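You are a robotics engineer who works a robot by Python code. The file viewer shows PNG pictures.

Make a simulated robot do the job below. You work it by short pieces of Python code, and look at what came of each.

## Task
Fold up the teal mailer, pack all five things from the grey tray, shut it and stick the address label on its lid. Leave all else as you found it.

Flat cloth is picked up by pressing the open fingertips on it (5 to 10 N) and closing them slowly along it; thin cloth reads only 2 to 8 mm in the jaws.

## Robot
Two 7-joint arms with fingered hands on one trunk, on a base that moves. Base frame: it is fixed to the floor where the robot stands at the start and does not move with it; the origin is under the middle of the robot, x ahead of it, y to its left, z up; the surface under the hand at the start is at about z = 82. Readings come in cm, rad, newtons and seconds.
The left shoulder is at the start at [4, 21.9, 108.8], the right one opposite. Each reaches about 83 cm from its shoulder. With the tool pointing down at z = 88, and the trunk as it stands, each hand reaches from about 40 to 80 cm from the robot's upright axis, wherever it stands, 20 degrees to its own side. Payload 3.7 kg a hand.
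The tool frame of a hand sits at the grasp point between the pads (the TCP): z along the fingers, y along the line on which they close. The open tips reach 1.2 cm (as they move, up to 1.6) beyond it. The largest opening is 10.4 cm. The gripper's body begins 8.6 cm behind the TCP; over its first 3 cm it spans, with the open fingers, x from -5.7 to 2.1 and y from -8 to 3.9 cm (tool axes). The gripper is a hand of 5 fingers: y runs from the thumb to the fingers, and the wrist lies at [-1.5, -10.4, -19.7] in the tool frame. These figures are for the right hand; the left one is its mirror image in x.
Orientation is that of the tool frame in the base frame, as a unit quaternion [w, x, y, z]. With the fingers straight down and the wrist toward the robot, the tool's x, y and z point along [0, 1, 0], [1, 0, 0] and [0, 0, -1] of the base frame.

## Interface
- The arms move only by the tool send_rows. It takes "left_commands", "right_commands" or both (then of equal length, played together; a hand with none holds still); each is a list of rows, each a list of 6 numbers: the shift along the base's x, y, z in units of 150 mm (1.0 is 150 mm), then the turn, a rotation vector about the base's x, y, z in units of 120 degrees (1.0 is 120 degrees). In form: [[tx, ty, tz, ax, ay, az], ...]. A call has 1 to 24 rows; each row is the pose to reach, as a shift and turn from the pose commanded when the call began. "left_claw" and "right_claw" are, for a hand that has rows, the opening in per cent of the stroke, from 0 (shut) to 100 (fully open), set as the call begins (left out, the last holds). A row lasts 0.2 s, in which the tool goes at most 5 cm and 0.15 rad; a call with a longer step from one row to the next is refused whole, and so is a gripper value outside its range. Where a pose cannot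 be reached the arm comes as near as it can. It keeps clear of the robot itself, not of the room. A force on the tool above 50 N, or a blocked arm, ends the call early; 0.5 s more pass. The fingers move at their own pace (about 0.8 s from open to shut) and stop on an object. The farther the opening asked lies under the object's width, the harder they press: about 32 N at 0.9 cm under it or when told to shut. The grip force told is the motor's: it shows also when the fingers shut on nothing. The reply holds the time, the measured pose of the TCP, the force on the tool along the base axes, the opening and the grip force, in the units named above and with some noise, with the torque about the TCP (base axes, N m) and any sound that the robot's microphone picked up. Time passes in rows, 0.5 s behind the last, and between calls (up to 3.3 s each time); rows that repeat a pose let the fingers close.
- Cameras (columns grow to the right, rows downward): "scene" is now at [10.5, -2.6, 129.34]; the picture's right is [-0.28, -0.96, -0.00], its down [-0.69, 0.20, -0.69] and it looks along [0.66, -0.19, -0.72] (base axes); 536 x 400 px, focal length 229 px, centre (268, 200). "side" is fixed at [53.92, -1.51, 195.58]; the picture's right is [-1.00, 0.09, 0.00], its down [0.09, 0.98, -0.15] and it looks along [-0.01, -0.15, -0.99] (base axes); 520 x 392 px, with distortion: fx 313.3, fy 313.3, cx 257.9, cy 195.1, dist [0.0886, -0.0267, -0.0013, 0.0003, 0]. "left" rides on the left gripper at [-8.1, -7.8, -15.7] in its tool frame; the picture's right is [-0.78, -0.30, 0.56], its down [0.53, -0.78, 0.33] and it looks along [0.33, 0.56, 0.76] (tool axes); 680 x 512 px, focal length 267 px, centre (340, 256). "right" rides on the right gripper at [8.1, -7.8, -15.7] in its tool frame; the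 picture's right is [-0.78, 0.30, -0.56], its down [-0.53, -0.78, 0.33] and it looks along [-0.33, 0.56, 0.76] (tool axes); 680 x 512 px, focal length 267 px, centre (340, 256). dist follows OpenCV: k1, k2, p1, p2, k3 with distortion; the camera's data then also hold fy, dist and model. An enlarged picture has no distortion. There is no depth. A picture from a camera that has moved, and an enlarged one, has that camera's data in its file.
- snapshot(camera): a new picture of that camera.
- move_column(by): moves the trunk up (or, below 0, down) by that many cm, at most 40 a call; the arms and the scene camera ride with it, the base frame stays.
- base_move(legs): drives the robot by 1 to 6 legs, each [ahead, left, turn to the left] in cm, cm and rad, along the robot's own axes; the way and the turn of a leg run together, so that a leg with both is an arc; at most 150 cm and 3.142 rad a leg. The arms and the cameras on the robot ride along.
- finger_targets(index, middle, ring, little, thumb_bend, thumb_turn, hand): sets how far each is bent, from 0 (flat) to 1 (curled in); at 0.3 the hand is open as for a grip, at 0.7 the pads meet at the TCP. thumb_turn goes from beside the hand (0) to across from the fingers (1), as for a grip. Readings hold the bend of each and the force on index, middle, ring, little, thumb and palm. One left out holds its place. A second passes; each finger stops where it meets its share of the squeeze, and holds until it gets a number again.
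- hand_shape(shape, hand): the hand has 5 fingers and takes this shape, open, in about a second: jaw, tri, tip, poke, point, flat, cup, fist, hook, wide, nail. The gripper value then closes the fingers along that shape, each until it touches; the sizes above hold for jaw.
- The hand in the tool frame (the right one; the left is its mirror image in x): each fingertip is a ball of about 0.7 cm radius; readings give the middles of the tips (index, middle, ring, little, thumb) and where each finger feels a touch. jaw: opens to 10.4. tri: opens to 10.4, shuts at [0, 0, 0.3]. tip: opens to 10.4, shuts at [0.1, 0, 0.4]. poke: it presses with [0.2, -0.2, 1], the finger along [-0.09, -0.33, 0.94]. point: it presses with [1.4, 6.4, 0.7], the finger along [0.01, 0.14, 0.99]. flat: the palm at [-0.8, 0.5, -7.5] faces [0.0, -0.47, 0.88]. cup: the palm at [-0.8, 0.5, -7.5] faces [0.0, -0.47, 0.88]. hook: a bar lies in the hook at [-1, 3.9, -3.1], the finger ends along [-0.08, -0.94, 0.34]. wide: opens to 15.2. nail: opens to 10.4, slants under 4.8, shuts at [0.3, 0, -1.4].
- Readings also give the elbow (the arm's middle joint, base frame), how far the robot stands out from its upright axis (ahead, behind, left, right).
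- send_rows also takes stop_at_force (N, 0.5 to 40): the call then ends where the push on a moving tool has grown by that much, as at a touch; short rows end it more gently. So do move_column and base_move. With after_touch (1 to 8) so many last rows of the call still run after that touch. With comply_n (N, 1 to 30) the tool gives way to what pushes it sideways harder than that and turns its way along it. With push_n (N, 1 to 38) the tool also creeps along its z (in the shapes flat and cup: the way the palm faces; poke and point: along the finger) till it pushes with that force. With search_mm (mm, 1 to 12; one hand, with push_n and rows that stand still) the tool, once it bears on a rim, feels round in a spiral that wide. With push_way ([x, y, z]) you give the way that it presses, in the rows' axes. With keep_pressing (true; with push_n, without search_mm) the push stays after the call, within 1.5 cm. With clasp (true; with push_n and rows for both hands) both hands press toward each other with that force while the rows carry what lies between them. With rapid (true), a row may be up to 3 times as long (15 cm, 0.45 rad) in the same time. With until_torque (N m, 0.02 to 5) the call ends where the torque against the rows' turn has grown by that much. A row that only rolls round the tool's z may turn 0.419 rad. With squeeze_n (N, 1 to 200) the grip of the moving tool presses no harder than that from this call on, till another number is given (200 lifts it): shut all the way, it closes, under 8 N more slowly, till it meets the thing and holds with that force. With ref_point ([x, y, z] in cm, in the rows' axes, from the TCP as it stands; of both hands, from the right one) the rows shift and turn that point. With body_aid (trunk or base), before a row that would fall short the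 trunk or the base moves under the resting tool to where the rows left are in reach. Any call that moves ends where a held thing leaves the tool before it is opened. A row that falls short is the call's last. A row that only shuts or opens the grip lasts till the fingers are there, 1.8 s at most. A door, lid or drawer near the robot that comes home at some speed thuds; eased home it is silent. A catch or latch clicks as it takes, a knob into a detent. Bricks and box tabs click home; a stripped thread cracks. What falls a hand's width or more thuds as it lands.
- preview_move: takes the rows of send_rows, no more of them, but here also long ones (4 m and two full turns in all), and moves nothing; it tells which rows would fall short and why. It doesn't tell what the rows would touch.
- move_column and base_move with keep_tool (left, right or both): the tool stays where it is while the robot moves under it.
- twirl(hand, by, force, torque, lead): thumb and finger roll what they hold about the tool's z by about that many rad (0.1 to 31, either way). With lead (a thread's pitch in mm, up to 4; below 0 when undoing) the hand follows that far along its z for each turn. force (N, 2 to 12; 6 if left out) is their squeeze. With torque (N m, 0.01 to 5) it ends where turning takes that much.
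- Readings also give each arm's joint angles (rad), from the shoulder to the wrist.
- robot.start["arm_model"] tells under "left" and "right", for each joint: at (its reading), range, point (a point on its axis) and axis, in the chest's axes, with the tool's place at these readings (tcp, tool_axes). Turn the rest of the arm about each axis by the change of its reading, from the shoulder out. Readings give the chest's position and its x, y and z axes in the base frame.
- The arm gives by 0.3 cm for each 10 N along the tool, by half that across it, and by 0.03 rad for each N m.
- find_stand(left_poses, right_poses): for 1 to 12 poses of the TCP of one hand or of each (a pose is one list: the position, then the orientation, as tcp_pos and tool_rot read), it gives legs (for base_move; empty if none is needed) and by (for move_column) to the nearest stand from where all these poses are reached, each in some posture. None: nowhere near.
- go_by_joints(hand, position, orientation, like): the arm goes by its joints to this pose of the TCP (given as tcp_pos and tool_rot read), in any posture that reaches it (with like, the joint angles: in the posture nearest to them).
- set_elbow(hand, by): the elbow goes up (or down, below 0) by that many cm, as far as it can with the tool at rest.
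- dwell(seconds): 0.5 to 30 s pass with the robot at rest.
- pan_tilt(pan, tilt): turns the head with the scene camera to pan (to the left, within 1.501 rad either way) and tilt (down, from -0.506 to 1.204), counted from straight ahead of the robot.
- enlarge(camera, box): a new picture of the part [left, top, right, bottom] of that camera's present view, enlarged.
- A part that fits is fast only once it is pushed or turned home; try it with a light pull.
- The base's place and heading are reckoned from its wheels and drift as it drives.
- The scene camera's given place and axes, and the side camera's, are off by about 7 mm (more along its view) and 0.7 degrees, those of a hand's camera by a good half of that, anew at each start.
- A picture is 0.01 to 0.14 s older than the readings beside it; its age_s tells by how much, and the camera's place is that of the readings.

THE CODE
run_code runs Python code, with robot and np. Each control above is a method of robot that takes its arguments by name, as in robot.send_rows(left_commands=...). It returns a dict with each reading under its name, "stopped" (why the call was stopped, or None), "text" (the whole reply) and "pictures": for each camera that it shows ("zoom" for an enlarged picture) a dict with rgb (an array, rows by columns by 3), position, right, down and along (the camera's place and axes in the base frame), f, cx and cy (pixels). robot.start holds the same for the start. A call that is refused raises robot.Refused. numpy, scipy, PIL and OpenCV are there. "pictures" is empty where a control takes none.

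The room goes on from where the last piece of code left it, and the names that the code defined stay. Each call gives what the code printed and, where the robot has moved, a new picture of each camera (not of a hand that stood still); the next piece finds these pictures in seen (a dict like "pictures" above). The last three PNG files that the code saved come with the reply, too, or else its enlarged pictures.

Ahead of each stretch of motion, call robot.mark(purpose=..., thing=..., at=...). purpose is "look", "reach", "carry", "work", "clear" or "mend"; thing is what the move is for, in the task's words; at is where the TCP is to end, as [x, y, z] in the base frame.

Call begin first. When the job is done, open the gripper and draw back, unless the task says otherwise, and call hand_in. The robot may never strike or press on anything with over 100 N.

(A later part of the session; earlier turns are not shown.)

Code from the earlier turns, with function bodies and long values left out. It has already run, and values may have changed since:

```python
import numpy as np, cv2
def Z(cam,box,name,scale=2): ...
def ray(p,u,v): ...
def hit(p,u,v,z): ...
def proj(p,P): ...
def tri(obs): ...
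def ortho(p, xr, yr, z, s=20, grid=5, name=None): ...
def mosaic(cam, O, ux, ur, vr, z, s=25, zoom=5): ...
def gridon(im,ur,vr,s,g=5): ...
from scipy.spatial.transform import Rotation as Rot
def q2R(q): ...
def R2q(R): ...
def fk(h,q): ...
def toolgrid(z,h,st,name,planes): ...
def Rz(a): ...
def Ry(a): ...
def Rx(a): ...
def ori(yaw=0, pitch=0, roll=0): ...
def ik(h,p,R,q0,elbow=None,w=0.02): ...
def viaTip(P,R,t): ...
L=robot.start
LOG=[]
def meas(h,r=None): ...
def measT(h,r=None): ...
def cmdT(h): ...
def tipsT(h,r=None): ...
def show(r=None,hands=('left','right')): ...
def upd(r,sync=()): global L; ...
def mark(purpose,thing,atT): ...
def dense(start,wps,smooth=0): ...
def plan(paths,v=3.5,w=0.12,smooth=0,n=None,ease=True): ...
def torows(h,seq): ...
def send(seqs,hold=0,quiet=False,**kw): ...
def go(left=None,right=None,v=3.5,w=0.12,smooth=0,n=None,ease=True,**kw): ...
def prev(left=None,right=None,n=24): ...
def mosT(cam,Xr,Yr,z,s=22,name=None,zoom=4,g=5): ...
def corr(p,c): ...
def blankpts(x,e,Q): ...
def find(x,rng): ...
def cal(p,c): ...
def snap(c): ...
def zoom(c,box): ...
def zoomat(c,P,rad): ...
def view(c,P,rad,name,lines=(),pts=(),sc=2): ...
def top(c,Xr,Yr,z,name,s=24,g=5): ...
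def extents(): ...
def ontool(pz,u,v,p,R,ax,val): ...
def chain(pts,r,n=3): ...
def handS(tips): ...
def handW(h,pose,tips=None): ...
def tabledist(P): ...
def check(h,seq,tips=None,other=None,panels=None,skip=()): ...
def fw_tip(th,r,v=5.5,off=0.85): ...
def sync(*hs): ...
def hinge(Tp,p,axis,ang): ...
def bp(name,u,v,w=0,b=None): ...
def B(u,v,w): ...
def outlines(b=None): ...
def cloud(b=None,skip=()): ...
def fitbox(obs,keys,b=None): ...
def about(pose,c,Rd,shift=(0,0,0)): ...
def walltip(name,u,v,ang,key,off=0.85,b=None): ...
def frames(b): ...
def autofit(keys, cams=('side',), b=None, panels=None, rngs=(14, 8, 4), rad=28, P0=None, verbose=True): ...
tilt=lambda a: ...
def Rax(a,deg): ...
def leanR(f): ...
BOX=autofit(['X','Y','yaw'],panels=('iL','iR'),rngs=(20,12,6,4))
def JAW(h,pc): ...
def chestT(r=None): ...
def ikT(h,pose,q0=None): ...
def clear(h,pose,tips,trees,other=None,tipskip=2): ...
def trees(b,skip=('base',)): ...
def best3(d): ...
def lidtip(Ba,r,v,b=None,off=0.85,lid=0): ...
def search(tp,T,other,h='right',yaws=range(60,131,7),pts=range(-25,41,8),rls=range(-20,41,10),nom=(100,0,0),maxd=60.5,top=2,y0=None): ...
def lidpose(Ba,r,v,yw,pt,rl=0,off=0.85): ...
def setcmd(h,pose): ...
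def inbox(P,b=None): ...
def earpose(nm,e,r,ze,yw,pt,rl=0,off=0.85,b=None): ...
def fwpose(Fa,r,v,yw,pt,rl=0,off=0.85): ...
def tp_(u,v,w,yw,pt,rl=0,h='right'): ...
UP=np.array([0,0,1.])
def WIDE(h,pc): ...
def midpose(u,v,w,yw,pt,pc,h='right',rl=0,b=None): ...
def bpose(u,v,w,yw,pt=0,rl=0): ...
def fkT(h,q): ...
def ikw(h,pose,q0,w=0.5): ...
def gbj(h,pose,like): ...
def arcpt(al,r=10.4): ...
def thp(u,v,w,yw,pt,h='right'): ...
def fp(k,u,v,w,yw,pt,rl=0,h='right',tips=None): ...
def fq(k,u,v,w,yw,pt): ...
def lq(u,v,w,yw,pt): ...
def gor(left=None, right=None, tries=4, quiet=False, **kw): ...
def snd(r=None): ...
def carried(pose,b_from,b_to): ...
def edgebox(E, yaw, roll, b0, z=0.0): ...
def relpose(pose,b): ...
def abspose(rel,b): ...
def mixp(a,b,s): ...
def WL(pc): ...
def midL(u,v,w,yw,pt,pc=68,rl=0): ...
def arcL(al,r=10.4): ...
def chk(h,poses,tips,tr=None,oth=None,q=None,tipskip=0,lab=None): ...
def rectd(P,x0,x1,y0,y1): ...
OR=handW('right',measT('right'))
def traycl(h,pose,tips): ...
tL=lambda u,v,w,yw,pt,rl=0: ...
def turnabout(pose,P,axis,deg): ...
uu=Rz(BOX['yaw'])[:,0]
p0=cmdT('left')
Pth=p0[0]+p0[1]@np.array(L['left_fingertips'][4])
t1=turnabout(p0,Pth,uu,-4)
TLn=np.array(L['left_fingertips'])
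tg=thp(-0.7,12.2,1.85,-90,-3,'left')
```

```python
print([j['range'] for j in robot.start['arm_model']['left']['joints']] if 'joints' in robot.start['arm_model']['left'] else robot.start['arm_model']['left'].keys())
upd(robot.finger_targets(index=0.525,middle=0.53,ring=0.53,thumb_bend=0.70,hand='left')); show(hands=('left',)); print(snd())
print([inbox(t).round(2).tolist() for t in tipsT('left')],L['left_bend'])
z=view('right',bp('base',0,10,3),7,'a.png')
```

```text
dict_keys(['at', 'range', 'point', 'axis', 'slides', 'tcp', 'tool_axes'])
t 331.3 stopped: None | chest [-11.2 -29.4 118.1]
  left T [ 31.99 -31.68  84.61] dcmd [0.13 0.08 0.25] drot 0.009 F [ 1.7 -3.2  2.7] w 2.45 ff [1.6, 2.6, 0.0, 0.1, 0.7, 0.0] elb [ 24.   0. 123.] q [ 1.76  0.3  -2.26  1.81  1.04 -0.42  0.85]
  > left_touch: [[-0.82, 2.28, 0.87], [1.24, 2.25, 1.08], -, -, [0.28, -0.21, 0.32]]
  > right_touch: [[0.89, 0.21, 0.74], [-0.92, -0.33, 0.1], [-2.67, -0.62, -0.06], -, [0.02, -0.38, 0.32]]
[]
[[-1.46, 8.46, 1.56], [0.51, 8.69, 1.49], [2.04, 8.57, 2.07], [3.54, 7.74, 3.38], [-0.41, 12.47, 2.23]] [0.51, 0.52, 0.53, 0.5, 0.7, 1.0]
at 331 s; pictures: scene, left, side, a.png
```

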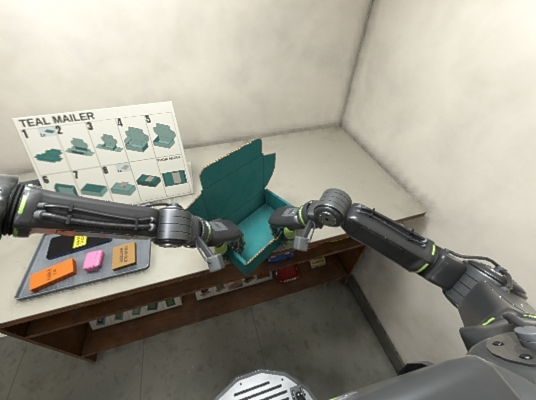

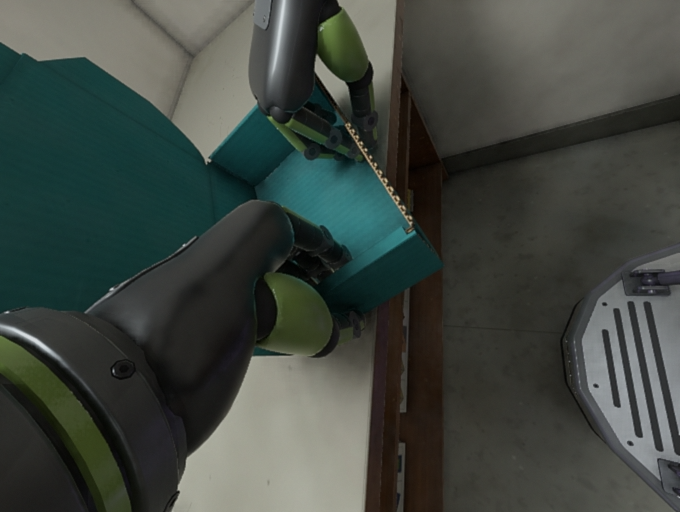

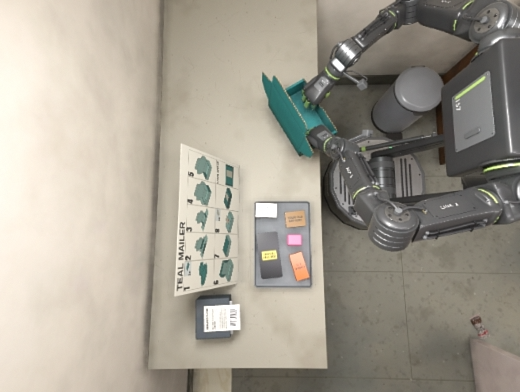

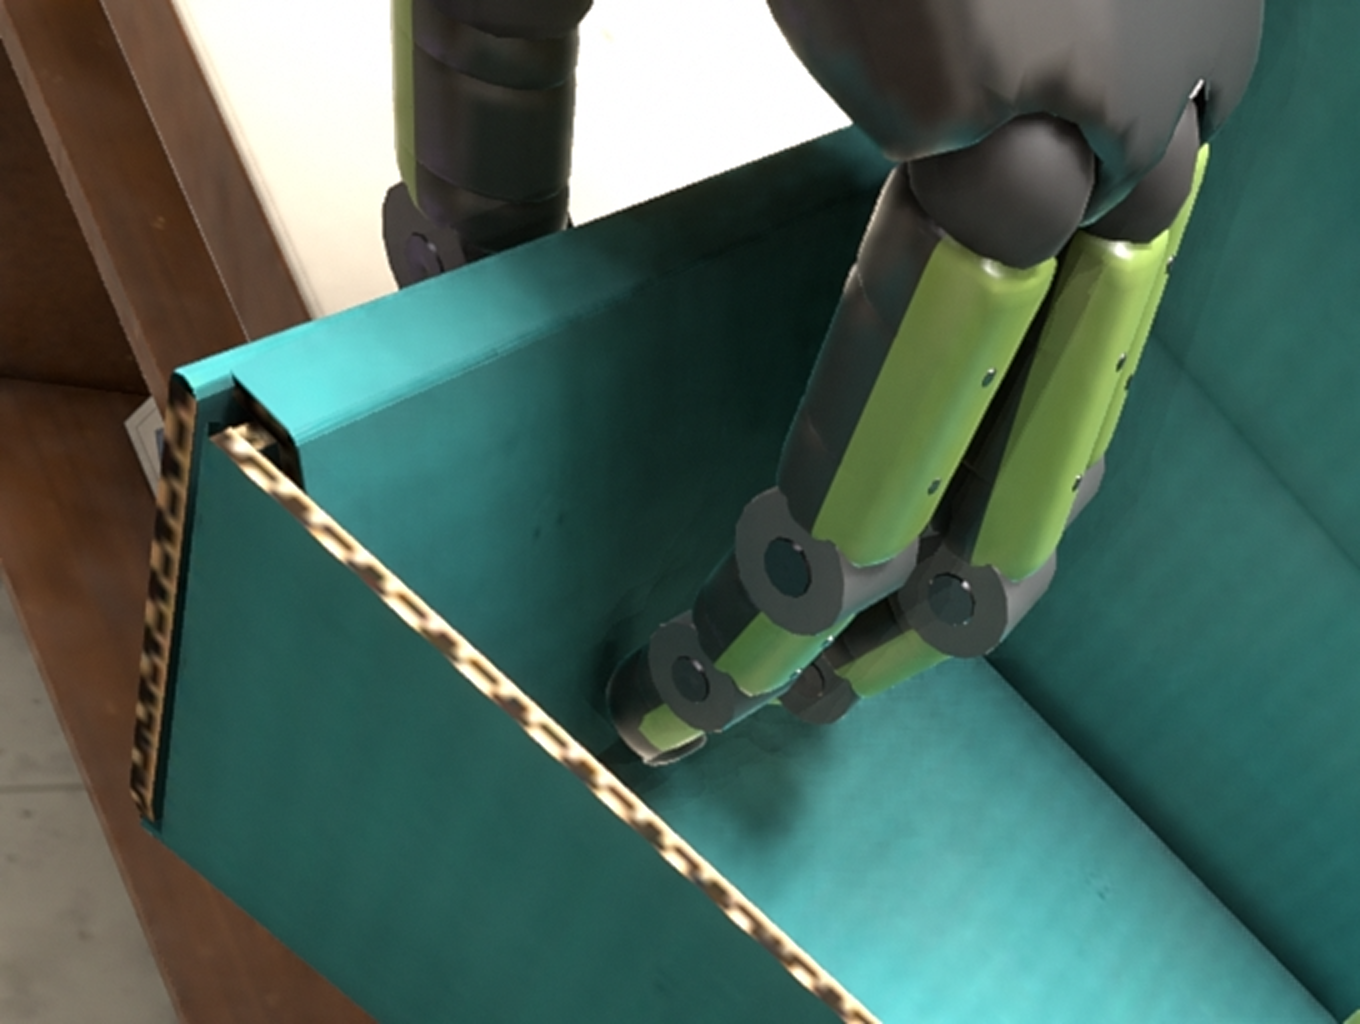

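```python
print(np.round(robot.start['arm_model']['left']['range'],2).tolist())
p,R=cmdT('left')
mark('work','teal mailer: press the left inner wall out',p+0.3*UP)
r=send({'left':[(p+0.3*UP,R)]},squeeze_n=32,quiet=True); print(snd(),r['stopped'],L['left_finger forces'])
upd(robot.finger_targets(index=0.70,middle=0.70,ring=0.62,thumb_bend=0.76,hand='left')); show(); print(snd())
print([inbox(t).round(2).tolist() for t in tipsT('left')],L['left_bend'])
z=view('right',bp('base',0,10,3),7,'a.png')
z2=view('scene',bp('base',0,8,4),12,'b.png')
```

```text
[[-1.15, 2.97], [-0.4, 2.57], [-2.57, 2.57], [0.03, 2.51], [-2.86, 2.86], [-2.01, 2.01], [-3.0, 3.0]]
[] None [2.4, 3.9, 0.1, 0.0, 1.6, 0.0]
t 333.3 stopped: None | chest [-11.1 -29.3 117.9]
  left T [ 31.77 -31.58  84.68] dcmd [-0.09  0.18  0.02] drot 0.010 F [-1.4  1.4 -3.3] w 1.05 ff [3.1, 5.0, 0.0, 0.1, 10.2, 0.0] elb [ 23.   0. 123.] q [ 1.76  0.3  -2.25  1.82  1.06 -0.43  0.83]
  right T [ 33.42 -46.58  83.43] dcmd [0.15 0.12 0.  ] drot 0.008 F [-2.6 -1.3 23.7] w 0.01 ff [28.2, 3.8, 0.6, 0.0, 23.1, 0.0] elb [  4. -73.  98.] q [ 0.46  0.81 -0.66  1.99  0.88 -1.11  0.07]
  > left_touch: [[-0.65, 1.39, 0.6], [1.27, 1.35, 0.84], -, -, [0.21, -0.09, 0.11]]
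  > right_touch: [[0.83, 0.23, 0.68], [-0.86, -0.4, 0.08], [-2.7, -0.62, -0.08], -, [0.2, -0.37, 0.27]]
[]
[[-1.4, 9.81, 1.84], [0.36, 9.89, 1.54], [1.84, 9.58, 2.43], [3.39, 7.93, 3.44], [-0.68, 12.2, 2.29]] [0.6, 0.59, 0.6, 0.5, 0.68, 1.0]
at 333 s; pictures: scene, left, side, a.png, b.png
```

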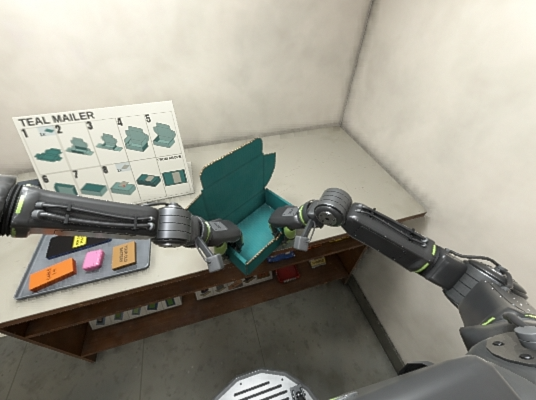

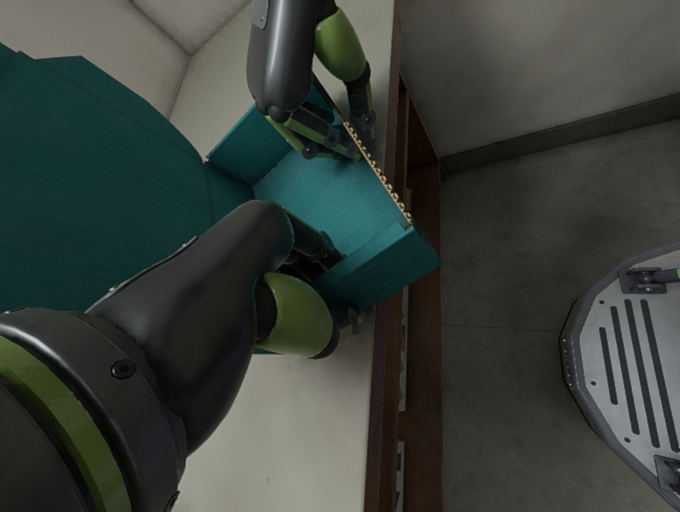

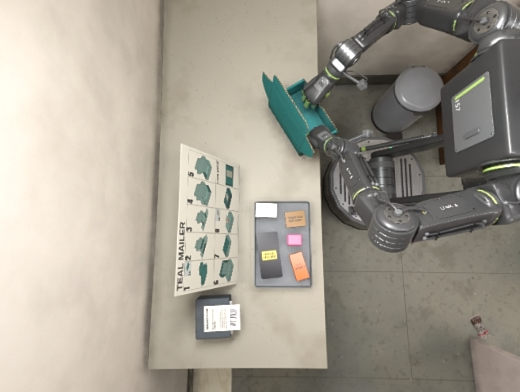

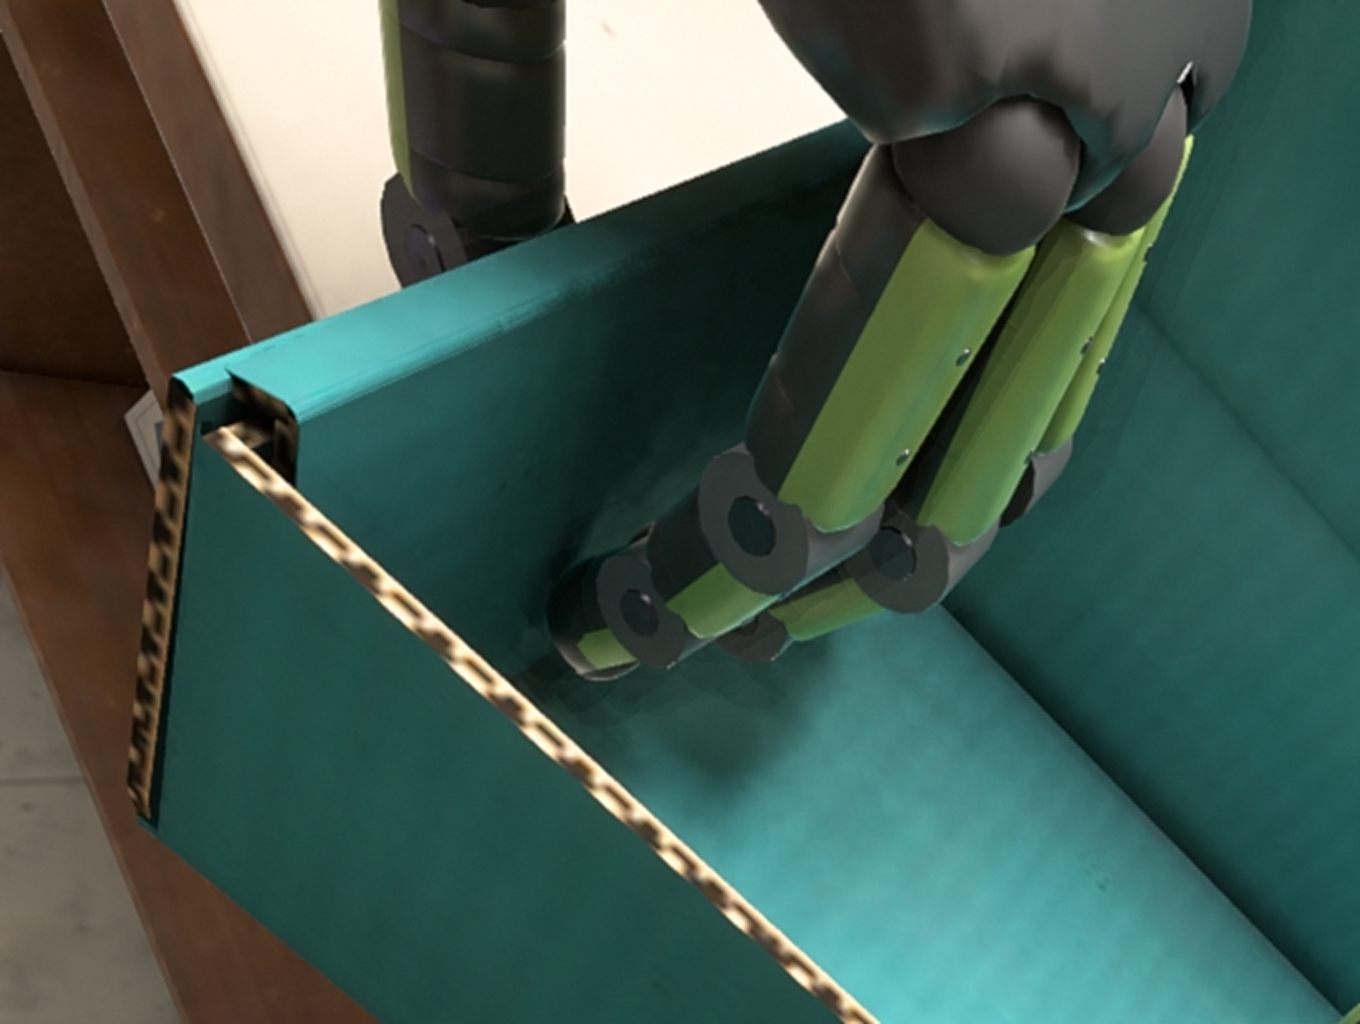

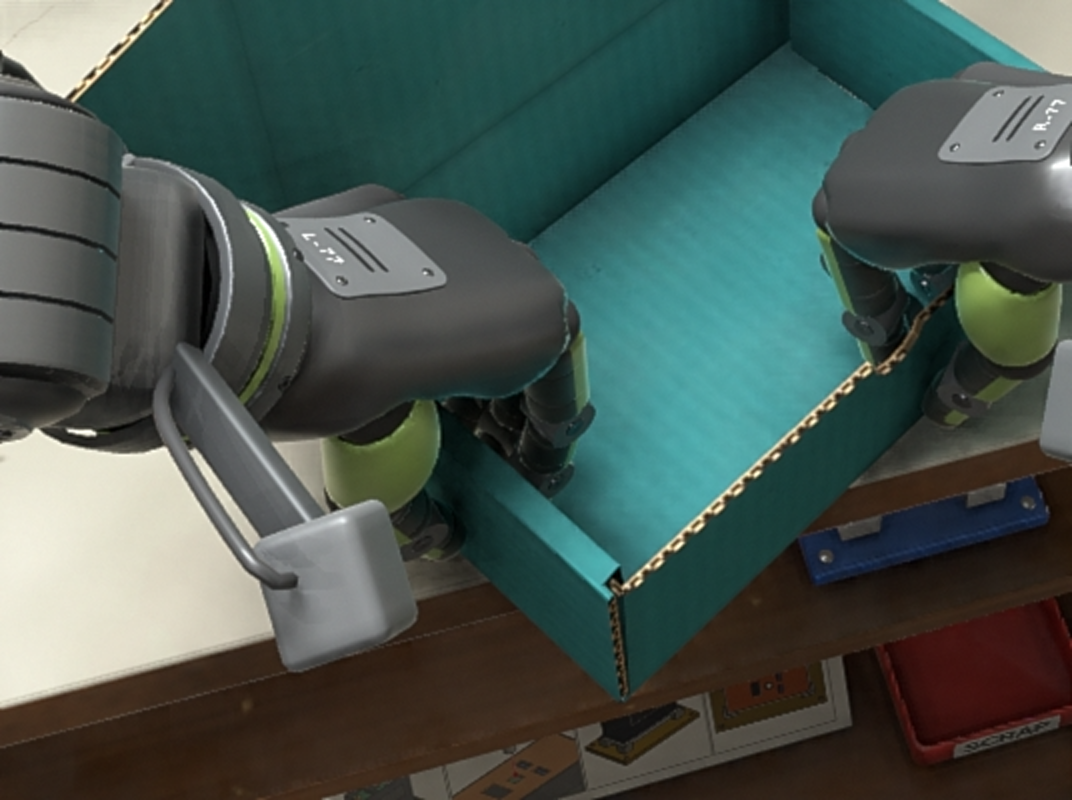

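```python
p0=cmdT('left'); Pth=p0[0]+p0[1]@np.array(L['left_fingertips'][4]); t1=turnabout(p0,Pth,uu,5); t1=(t1[0]-1.1*UP,t1[1])
s=plan({'left':[t1]},n=5,ease=False)
r=robot.preview_move(left_commands=torows('left',s['left'])); assert r['text'].startswith('every row'),r['text']
mark('work','teal mailer: press the left inner wall down',t1[0])
r=send(s,hold=1); print(snd())
print([inbox(t).round(2).tolist() for t in tipsT('left')],L['left_bend'])
z=view('right',bp('base',0,10,3),7,'a.png')
```

```text
t 334.8 stopped: None | chest [-11.1 -29.3 118.3]
  left T [ 31.93 -31.85  84.24] dcmd [ 0.06 -0.07  0.74] drot 0.019 F [-2.8  6.  13.8] w 0.81 ff [3.9, 5.3, 0.0, 0.0, 15.2, 0.0] elb [ 24.  -0. 122.] q [ 1.71  0.28 -2.18  1.76  1.23 -0.53  0.65]
  right T [ 33.42 -46.59  83.43] dcmd [0.15 0.11 0.  ] drot 0.008 F [-0.3 -0.6 24.1] w 0.01 ff [30.1, 4.0, 0.7, 0.0, 22.4, 0.0] elb [  4. -73.  98.] q [ 0.45  0.81 -0.67  1.98  0.88 -1.1   0.07]
  > left_touch: [[-0.52, 0.95, 0.45], [1.16, 1.08, 0.69], -, -, [0.18, -0.13, 0.09]]
  > right_touch: [[0.87, 0.24, 0.65], [-0.84, -0.29, 0.12], [-2.72, -0.58, -0.14], -, [0.11, -0.32, 0.29]]
  > left joints allow a turn about the tool's z of: [0.0, -2.967]
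[]
[[-1.35, 9.83, 1.49], [0.42, 9.9, 1.26], [1.87, 9.4, 1.77], [3.38, 7.55, 2.74], [-0.65, 11.91, 1.93]] [0.63, 0.62, 0.61, 0.5, 0.68, 1.0]
at 335 s; pictures: scene, left, side, a.png
```

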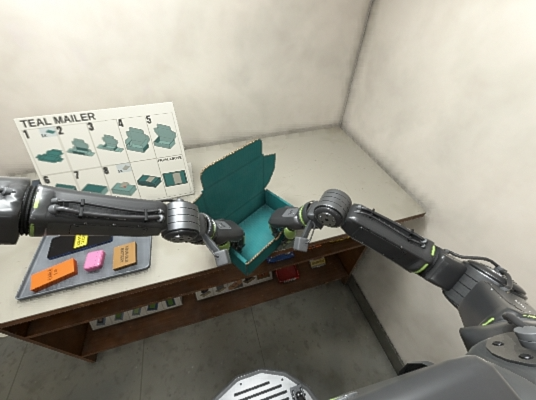

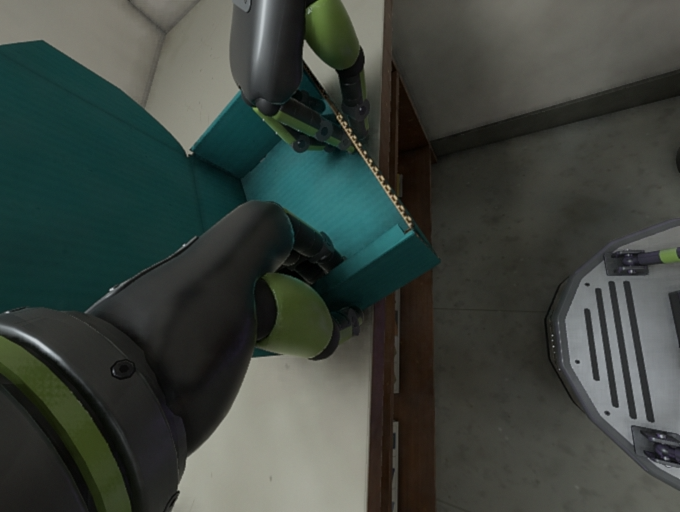

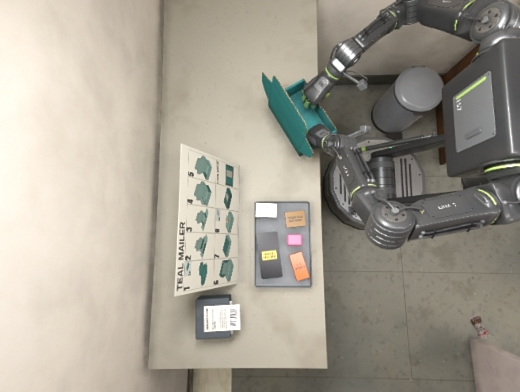

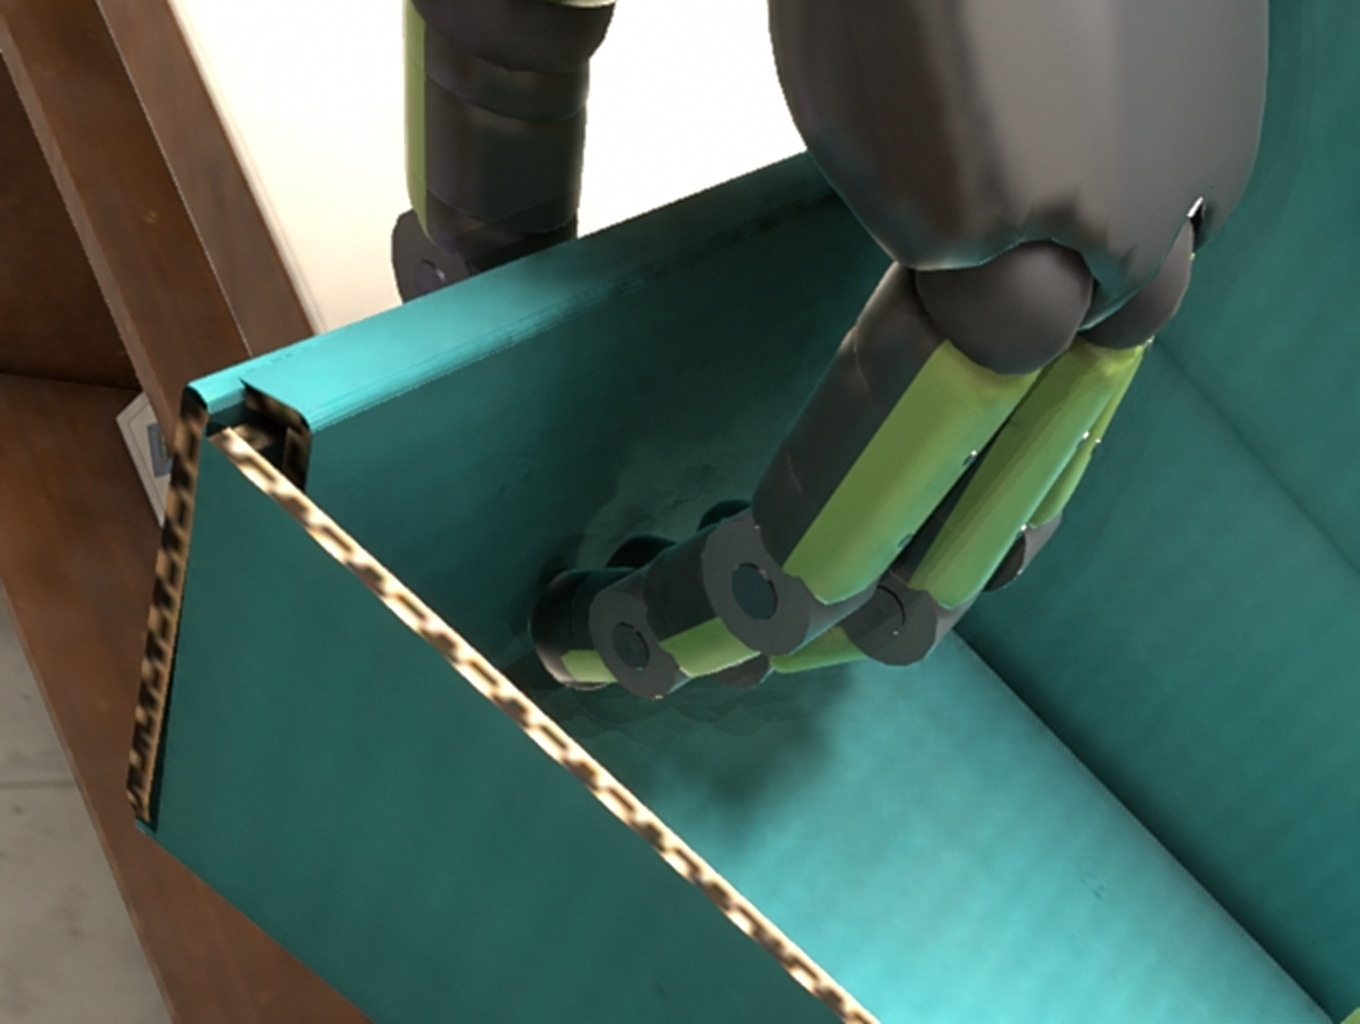

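```python
mark('mend','teal mailer: left inner wall',p0[0])
r=go(left=[p0],n=3,ease=False,quiet=True); print(snd(),r['stopped'])
upd(robot.finger_targets(index=0.565,middle=0.565,ring=0.54,thumb_bend=0.71,hand='left')); print(snd(),L['left_finger forces'],[inbox(t).round(2).tolist() for t in tipsT('left')])
upd(robot.set_elbow(hand='left',by=-15)); show(); print(snd(),[inbox(t).round(2).tolist() for t in tipsT('left')])
z=view('right',bp('base',0,10,3),7,'a.png')
```

```text
[] None
[] [0.0, 0.0, 0.0, 0.1, 2.7, 0.0] [[-1.37, 9.07, 2.0], [0.43, 9.02, 1.99], [2.05, 8.69, 2.37], [3.46, 7.85, 3.46], [-0.39, 12.2, 2.2]]
t 338.5 stopped: None | chest [-11.3 -29.1 118.2]
  left T [ 31.84 -31.35  84.65] dcmd [-0.02  0.41 -0.01] drot 0.010 F [-0.6  6.7 -0.9] w 1.41 ff [0.0, 0.0, 0.0, 0.0, 5.8, 0.1] elb [ 19.   5. 105.] q [ 1.11  0.48 -1.44  1.81  0.98 -1.02  0.31]
  right T [ 33.37 -46.57  83.48] dcmd [0.1  0.14 0.05] drot 0.008 F [ 0.1 -1.9 24.1] w 0.01 ff [32.2, 3.4, 0.4, 0.0, 23.2, 0.0] elb [  4. -73.  98.] q [ 0.46  0.81 -0.67  1.98  0.88 -1.1   0.07]
  > left_touch: [-, -, -, -, [0.01, 0.19, 0.13]]
  > right_touch: [[0.75, 0.17, 0.7], [-0.9, -0.34, 0.15], [-2.72, -0.63, -0.07], -, [0.08, -0.44, 0.35]]
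[] [[-1.26, 9.32, 1.92], [0.54, 9.26, 1.92], [2.15, 8.94, 2.3], [3.56, 8.09, 3.39], [-0.59, 12.18, 2.38]]
at 338 s; pictures: scene, left, side, a.png
```

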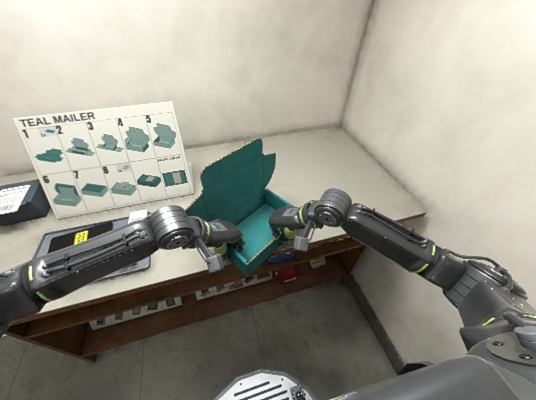

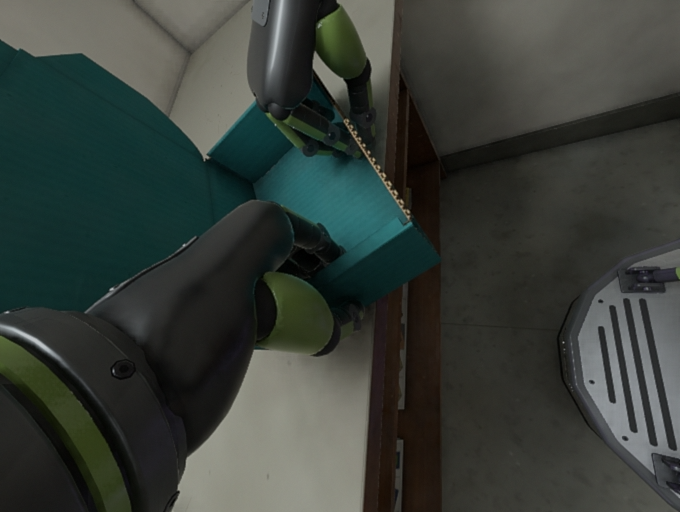

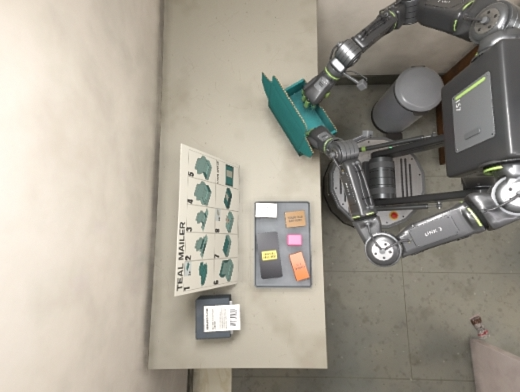

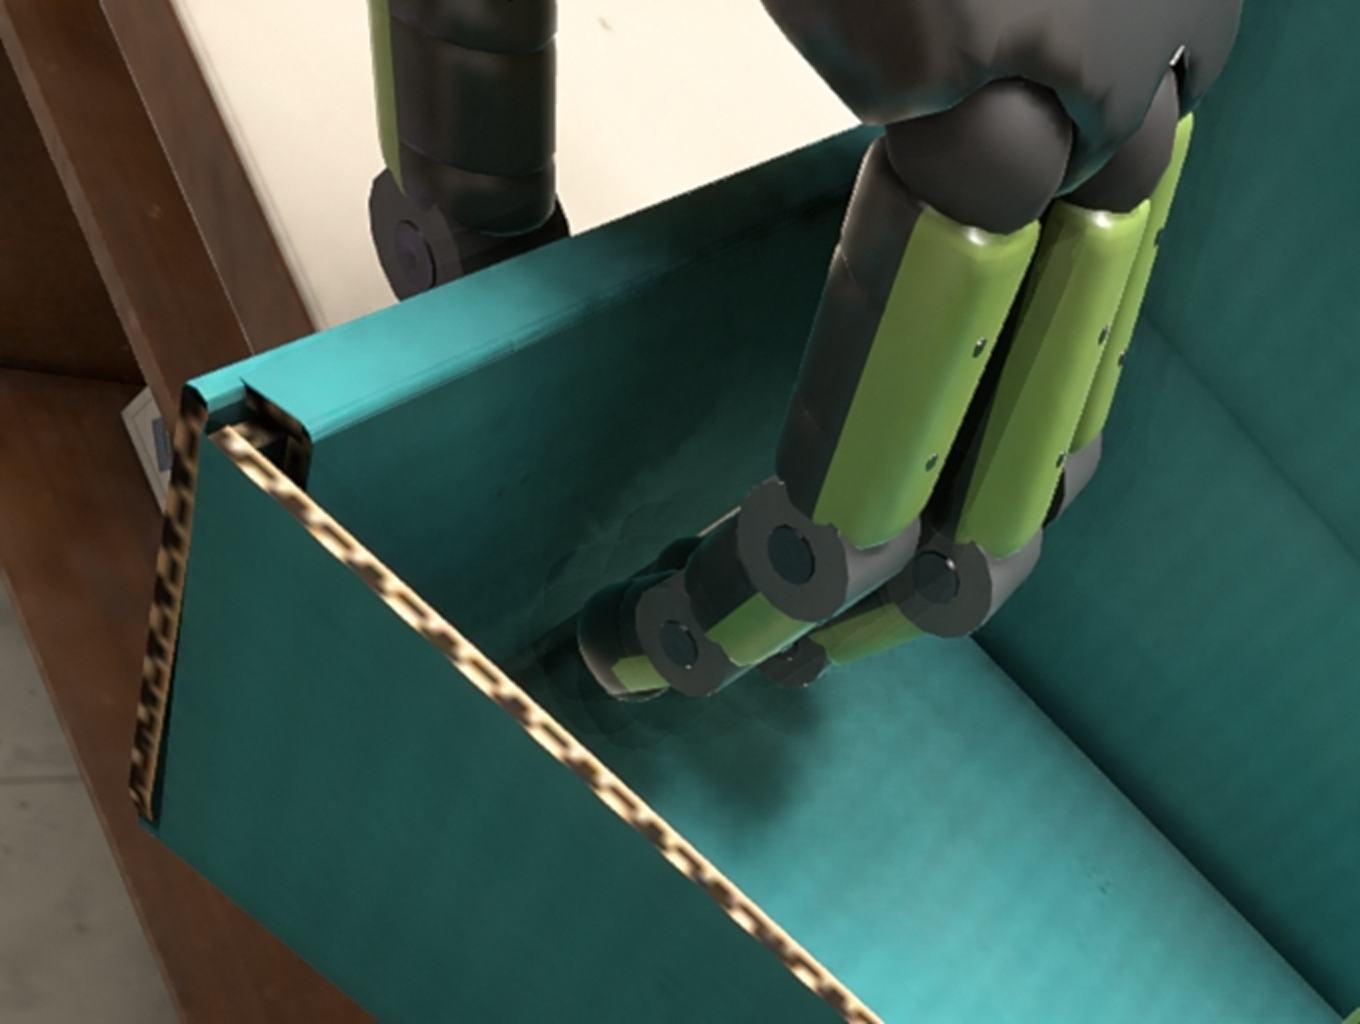

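```python
print([(l['time_s'],l['heard']) for l in LOG if 'heard' in l])
z=view('right',bp('base',-6.6,11,6.2),1.6,'a.png')
z2=view('right',bp('base',2,10.5,0.3),2.6,'b.png')
z3=view('side',bp('base',-3.5,10.5,0.3),5,'c.png')
```

```text
[(275.8, 'click, click')]
at 338 s; pictures: a.png, b.png, c.png
```

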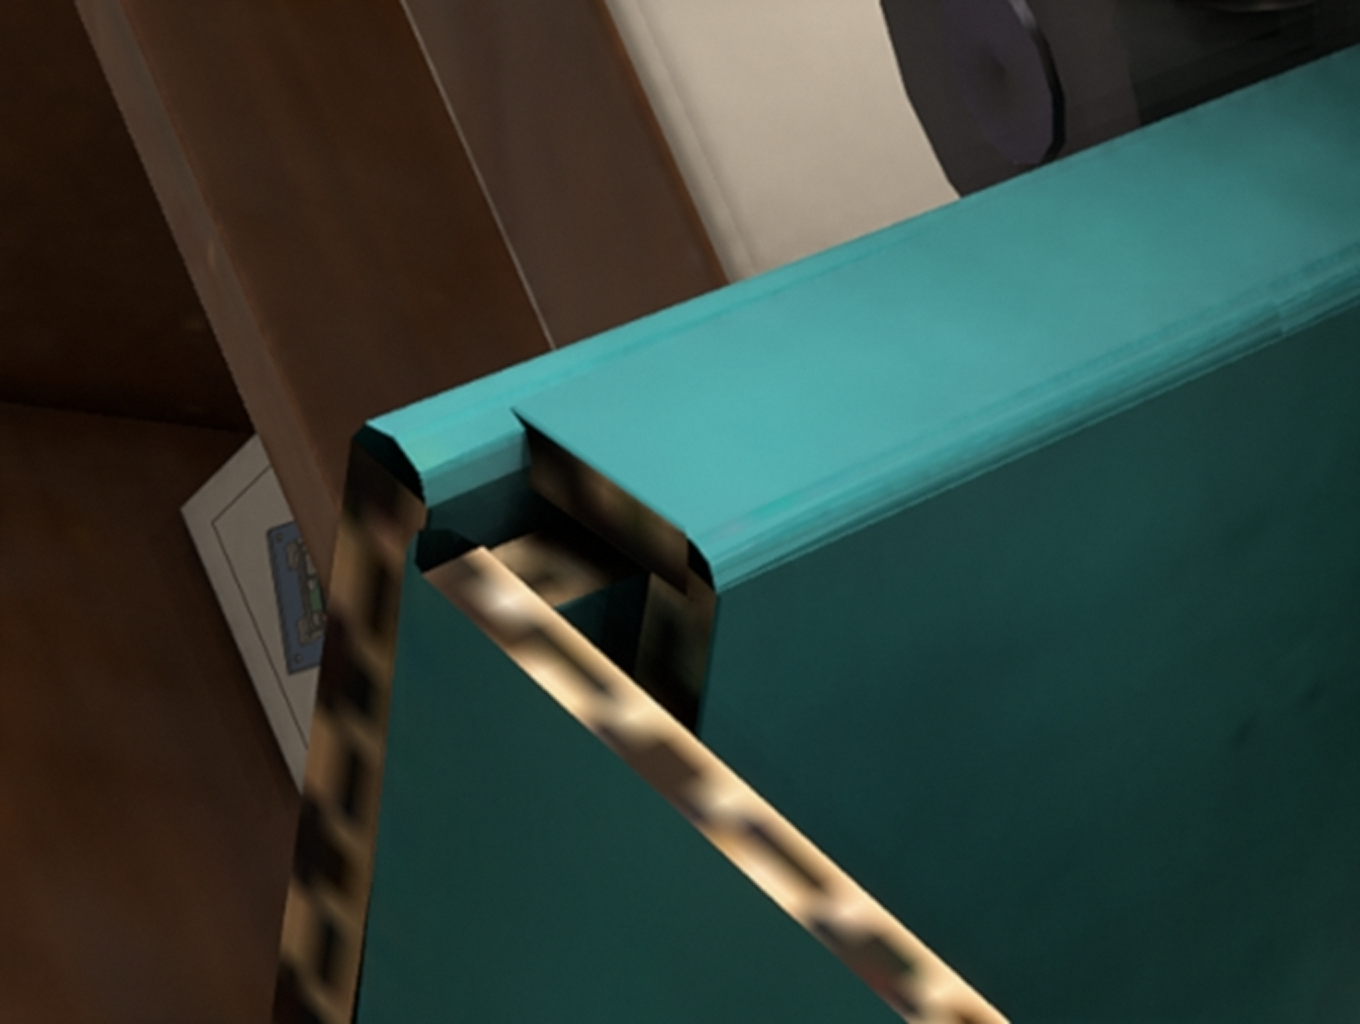

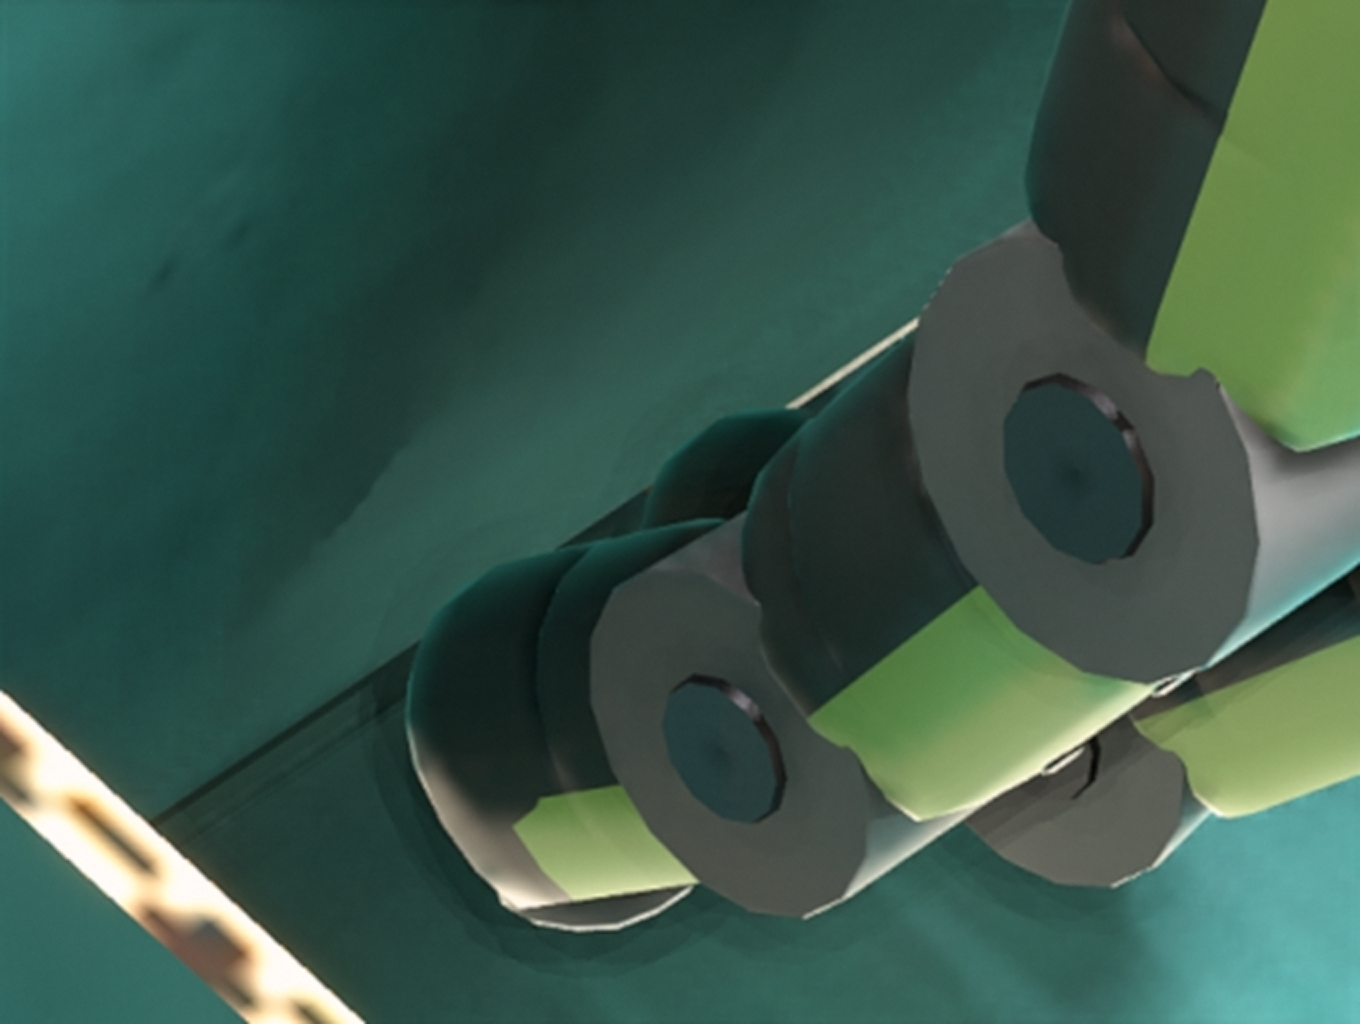

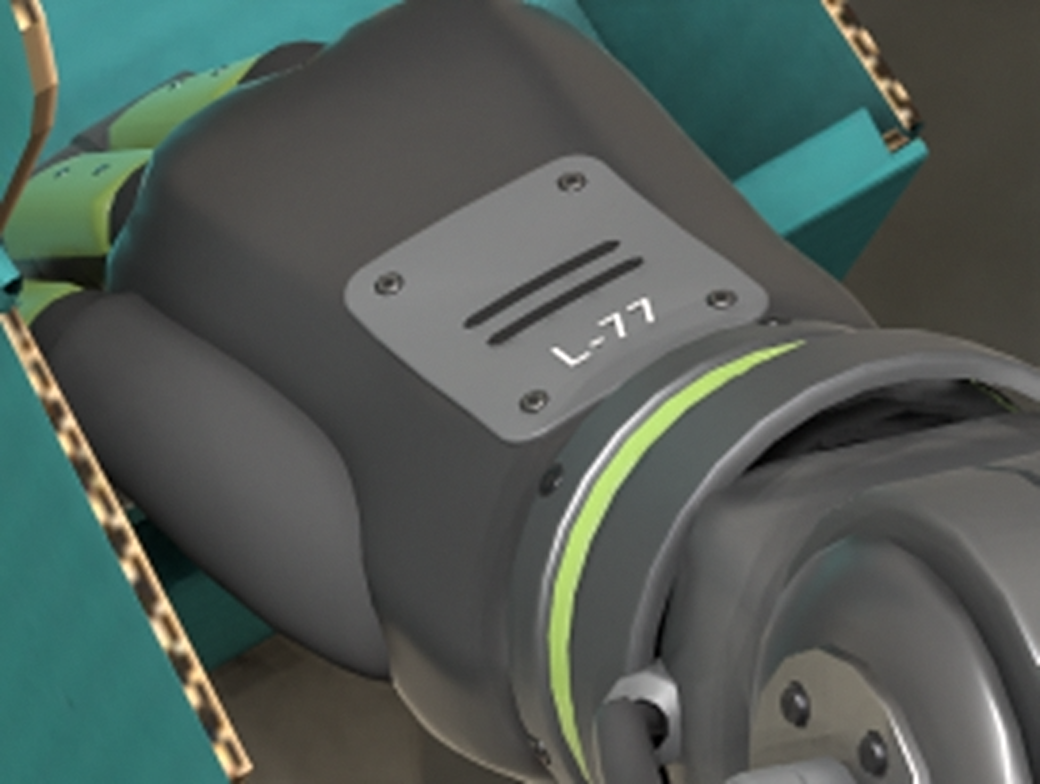

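```python
BOX.update(sL=90,tL=80,iL=100,eFL=90,eBL=90)
b=autofit(('X','Y','yaw','B','lid'),('side','scene'),BOX,panels=('dL','dR','tuck'))
B0=dict(BOX); B1=dict(BOX,X=42.5,Y=-37.0,yaw=9)
mark('carry','teal mailer',abspose(relpose(measT('right'),B0),B1)[0])
r=send({'right':[cmdT('right')]*3},push_n=1,push_way=[0,0,-1],keep_pressing=True,quiet=True); show(); print(snd())
relR=relpose(measT('right'),B0); relR=(relR[0]+[0,0,0.15],relR[1]); setcmd('right',measT('right'))
relL=relpose(cmdT('left'),B0); relL=(relL[0]+[0,0.25,0],relL[1])
n=8; ss=np.cumsum([.5,.9]+[1]*(n-4)+[.8,.4]); ss/=ss[-1]
bs=[dict(B0,**{k:B0[k]*(1-s)+B1[k]*s for k in ('X','Y','yaw')}) for s in ss]
sR=[abspose(relR,b_) for b_ in bs]; sL=[abspose(relL,b_) for b_ in bs]
r=robot.preview_move(left_commands=torows('left',sL),right_commands=torows('right',sR)); assert r['text'].startswith('every row'),r['text']
r=send({'left':sL,'right':sR}); print(snd())
b=autofit(('X','Y','yaw','B','lid'),('side','scene'),B1,panels=('dL','dR','tuck'),rngs=(20,12,8,4))
z=view('side',bp('base',0,0,3,b),18,'a.png',lines=outlines(b))
z2=view('right',bp('base',-1,10,3,b),8,'b.png',lines=outlines(b))
```

```text
{'X': 37.41, 'Y': -41.62, 'yaw': 30.8, 'B': 74.12, 'lid': 16.65} [38, 37] med res 0.24
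t 339.6 stopped: None | chest [-10.9 -29.3 118. ]
  left T [ 31.95 -31.69  84.57] dcmd [ 0.09  0.07 -0.09] drot 0.009 F [-1.8  5.3  0.7] w 1.23 ff [0.1, 0.0, 0.0, 0.0, 4.9, 0.1] elb [ 19.   5. 106.] q [ 1.11  0.48 -1.44  1.82  0.98 -1.02  0.31]
  right T [ 33.36 -47.02  83.49] dcmd [0. 0. 0.] drot 0.000 F [ 1.9 -4.4  2.1] w 0.01 ff [16.8, 3.1, 0.2, 0.0, 20.2, 0.1] elb [  4. -74.  99.] q [ 0.46  0.82 -0.67  1.99  0.88 -1.12  0.08]
  > left_touch: [-, -, -, -, [-0.11, 0.42, 0.08]]
  > right_touch: [[0.59, -0.03, 0.52], [-0.86, -0.35, 0.16], -, -, [0.12, -0.41, 0.33]]
  > right joints allow a turn about the tool's z of: [1.745, -3.316]
[]
t 341.7 stopped: None | chest [-10.7 -29.3 118.1]
  left T [ 40.   -25.67  84.53] dcmd [ 0.15 -0.02 -0.13] drot 0.010 F [0.5 1.8 0. ] w 1.58 ff [0.1, 0.0, 0.1, 0.0, 1.6, 0.0] elb [ 20.   6. 107.] q [ 1.16  0.49 -1.36  1.4   1.55 -1.01 -0.63]
  right T [ 35.79 -40.32  83.46] dcmd [-0.11  0.38 -0.18] drot 0.011 F [ 0.  -1.3 -0.2] w 0.01 ff [15.7, 3.0, 0.2, 0.1, 19.3, 0.1] elb [  7. -66.  94.] q [ 0.51  0.53 -0.74  1.97  0.44 -1.37  0.53]
  > left_touch: [-, -, -, -, [0.11, 0.18, -0.06]]
  > right_touch: [[0.61, -0.04, 0.5], [-0.88, -0.23, 0.17], -, -, [0.01, -0.36, 0.37]]
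  > left joints allow a turn about the tool's z of: [1.222, -3.665]
  > right joints allow a turn about the tool's z of: [1.396, -3.491]
[]
{'X': 41.26, 'Y': -37.16, 'yaw': 9.08, 'B': 73.21, 'lid': 17.78} [11, 41] med res 0.21
at 342 s; pictures: scene, right, left, side, a.png, b.png
```

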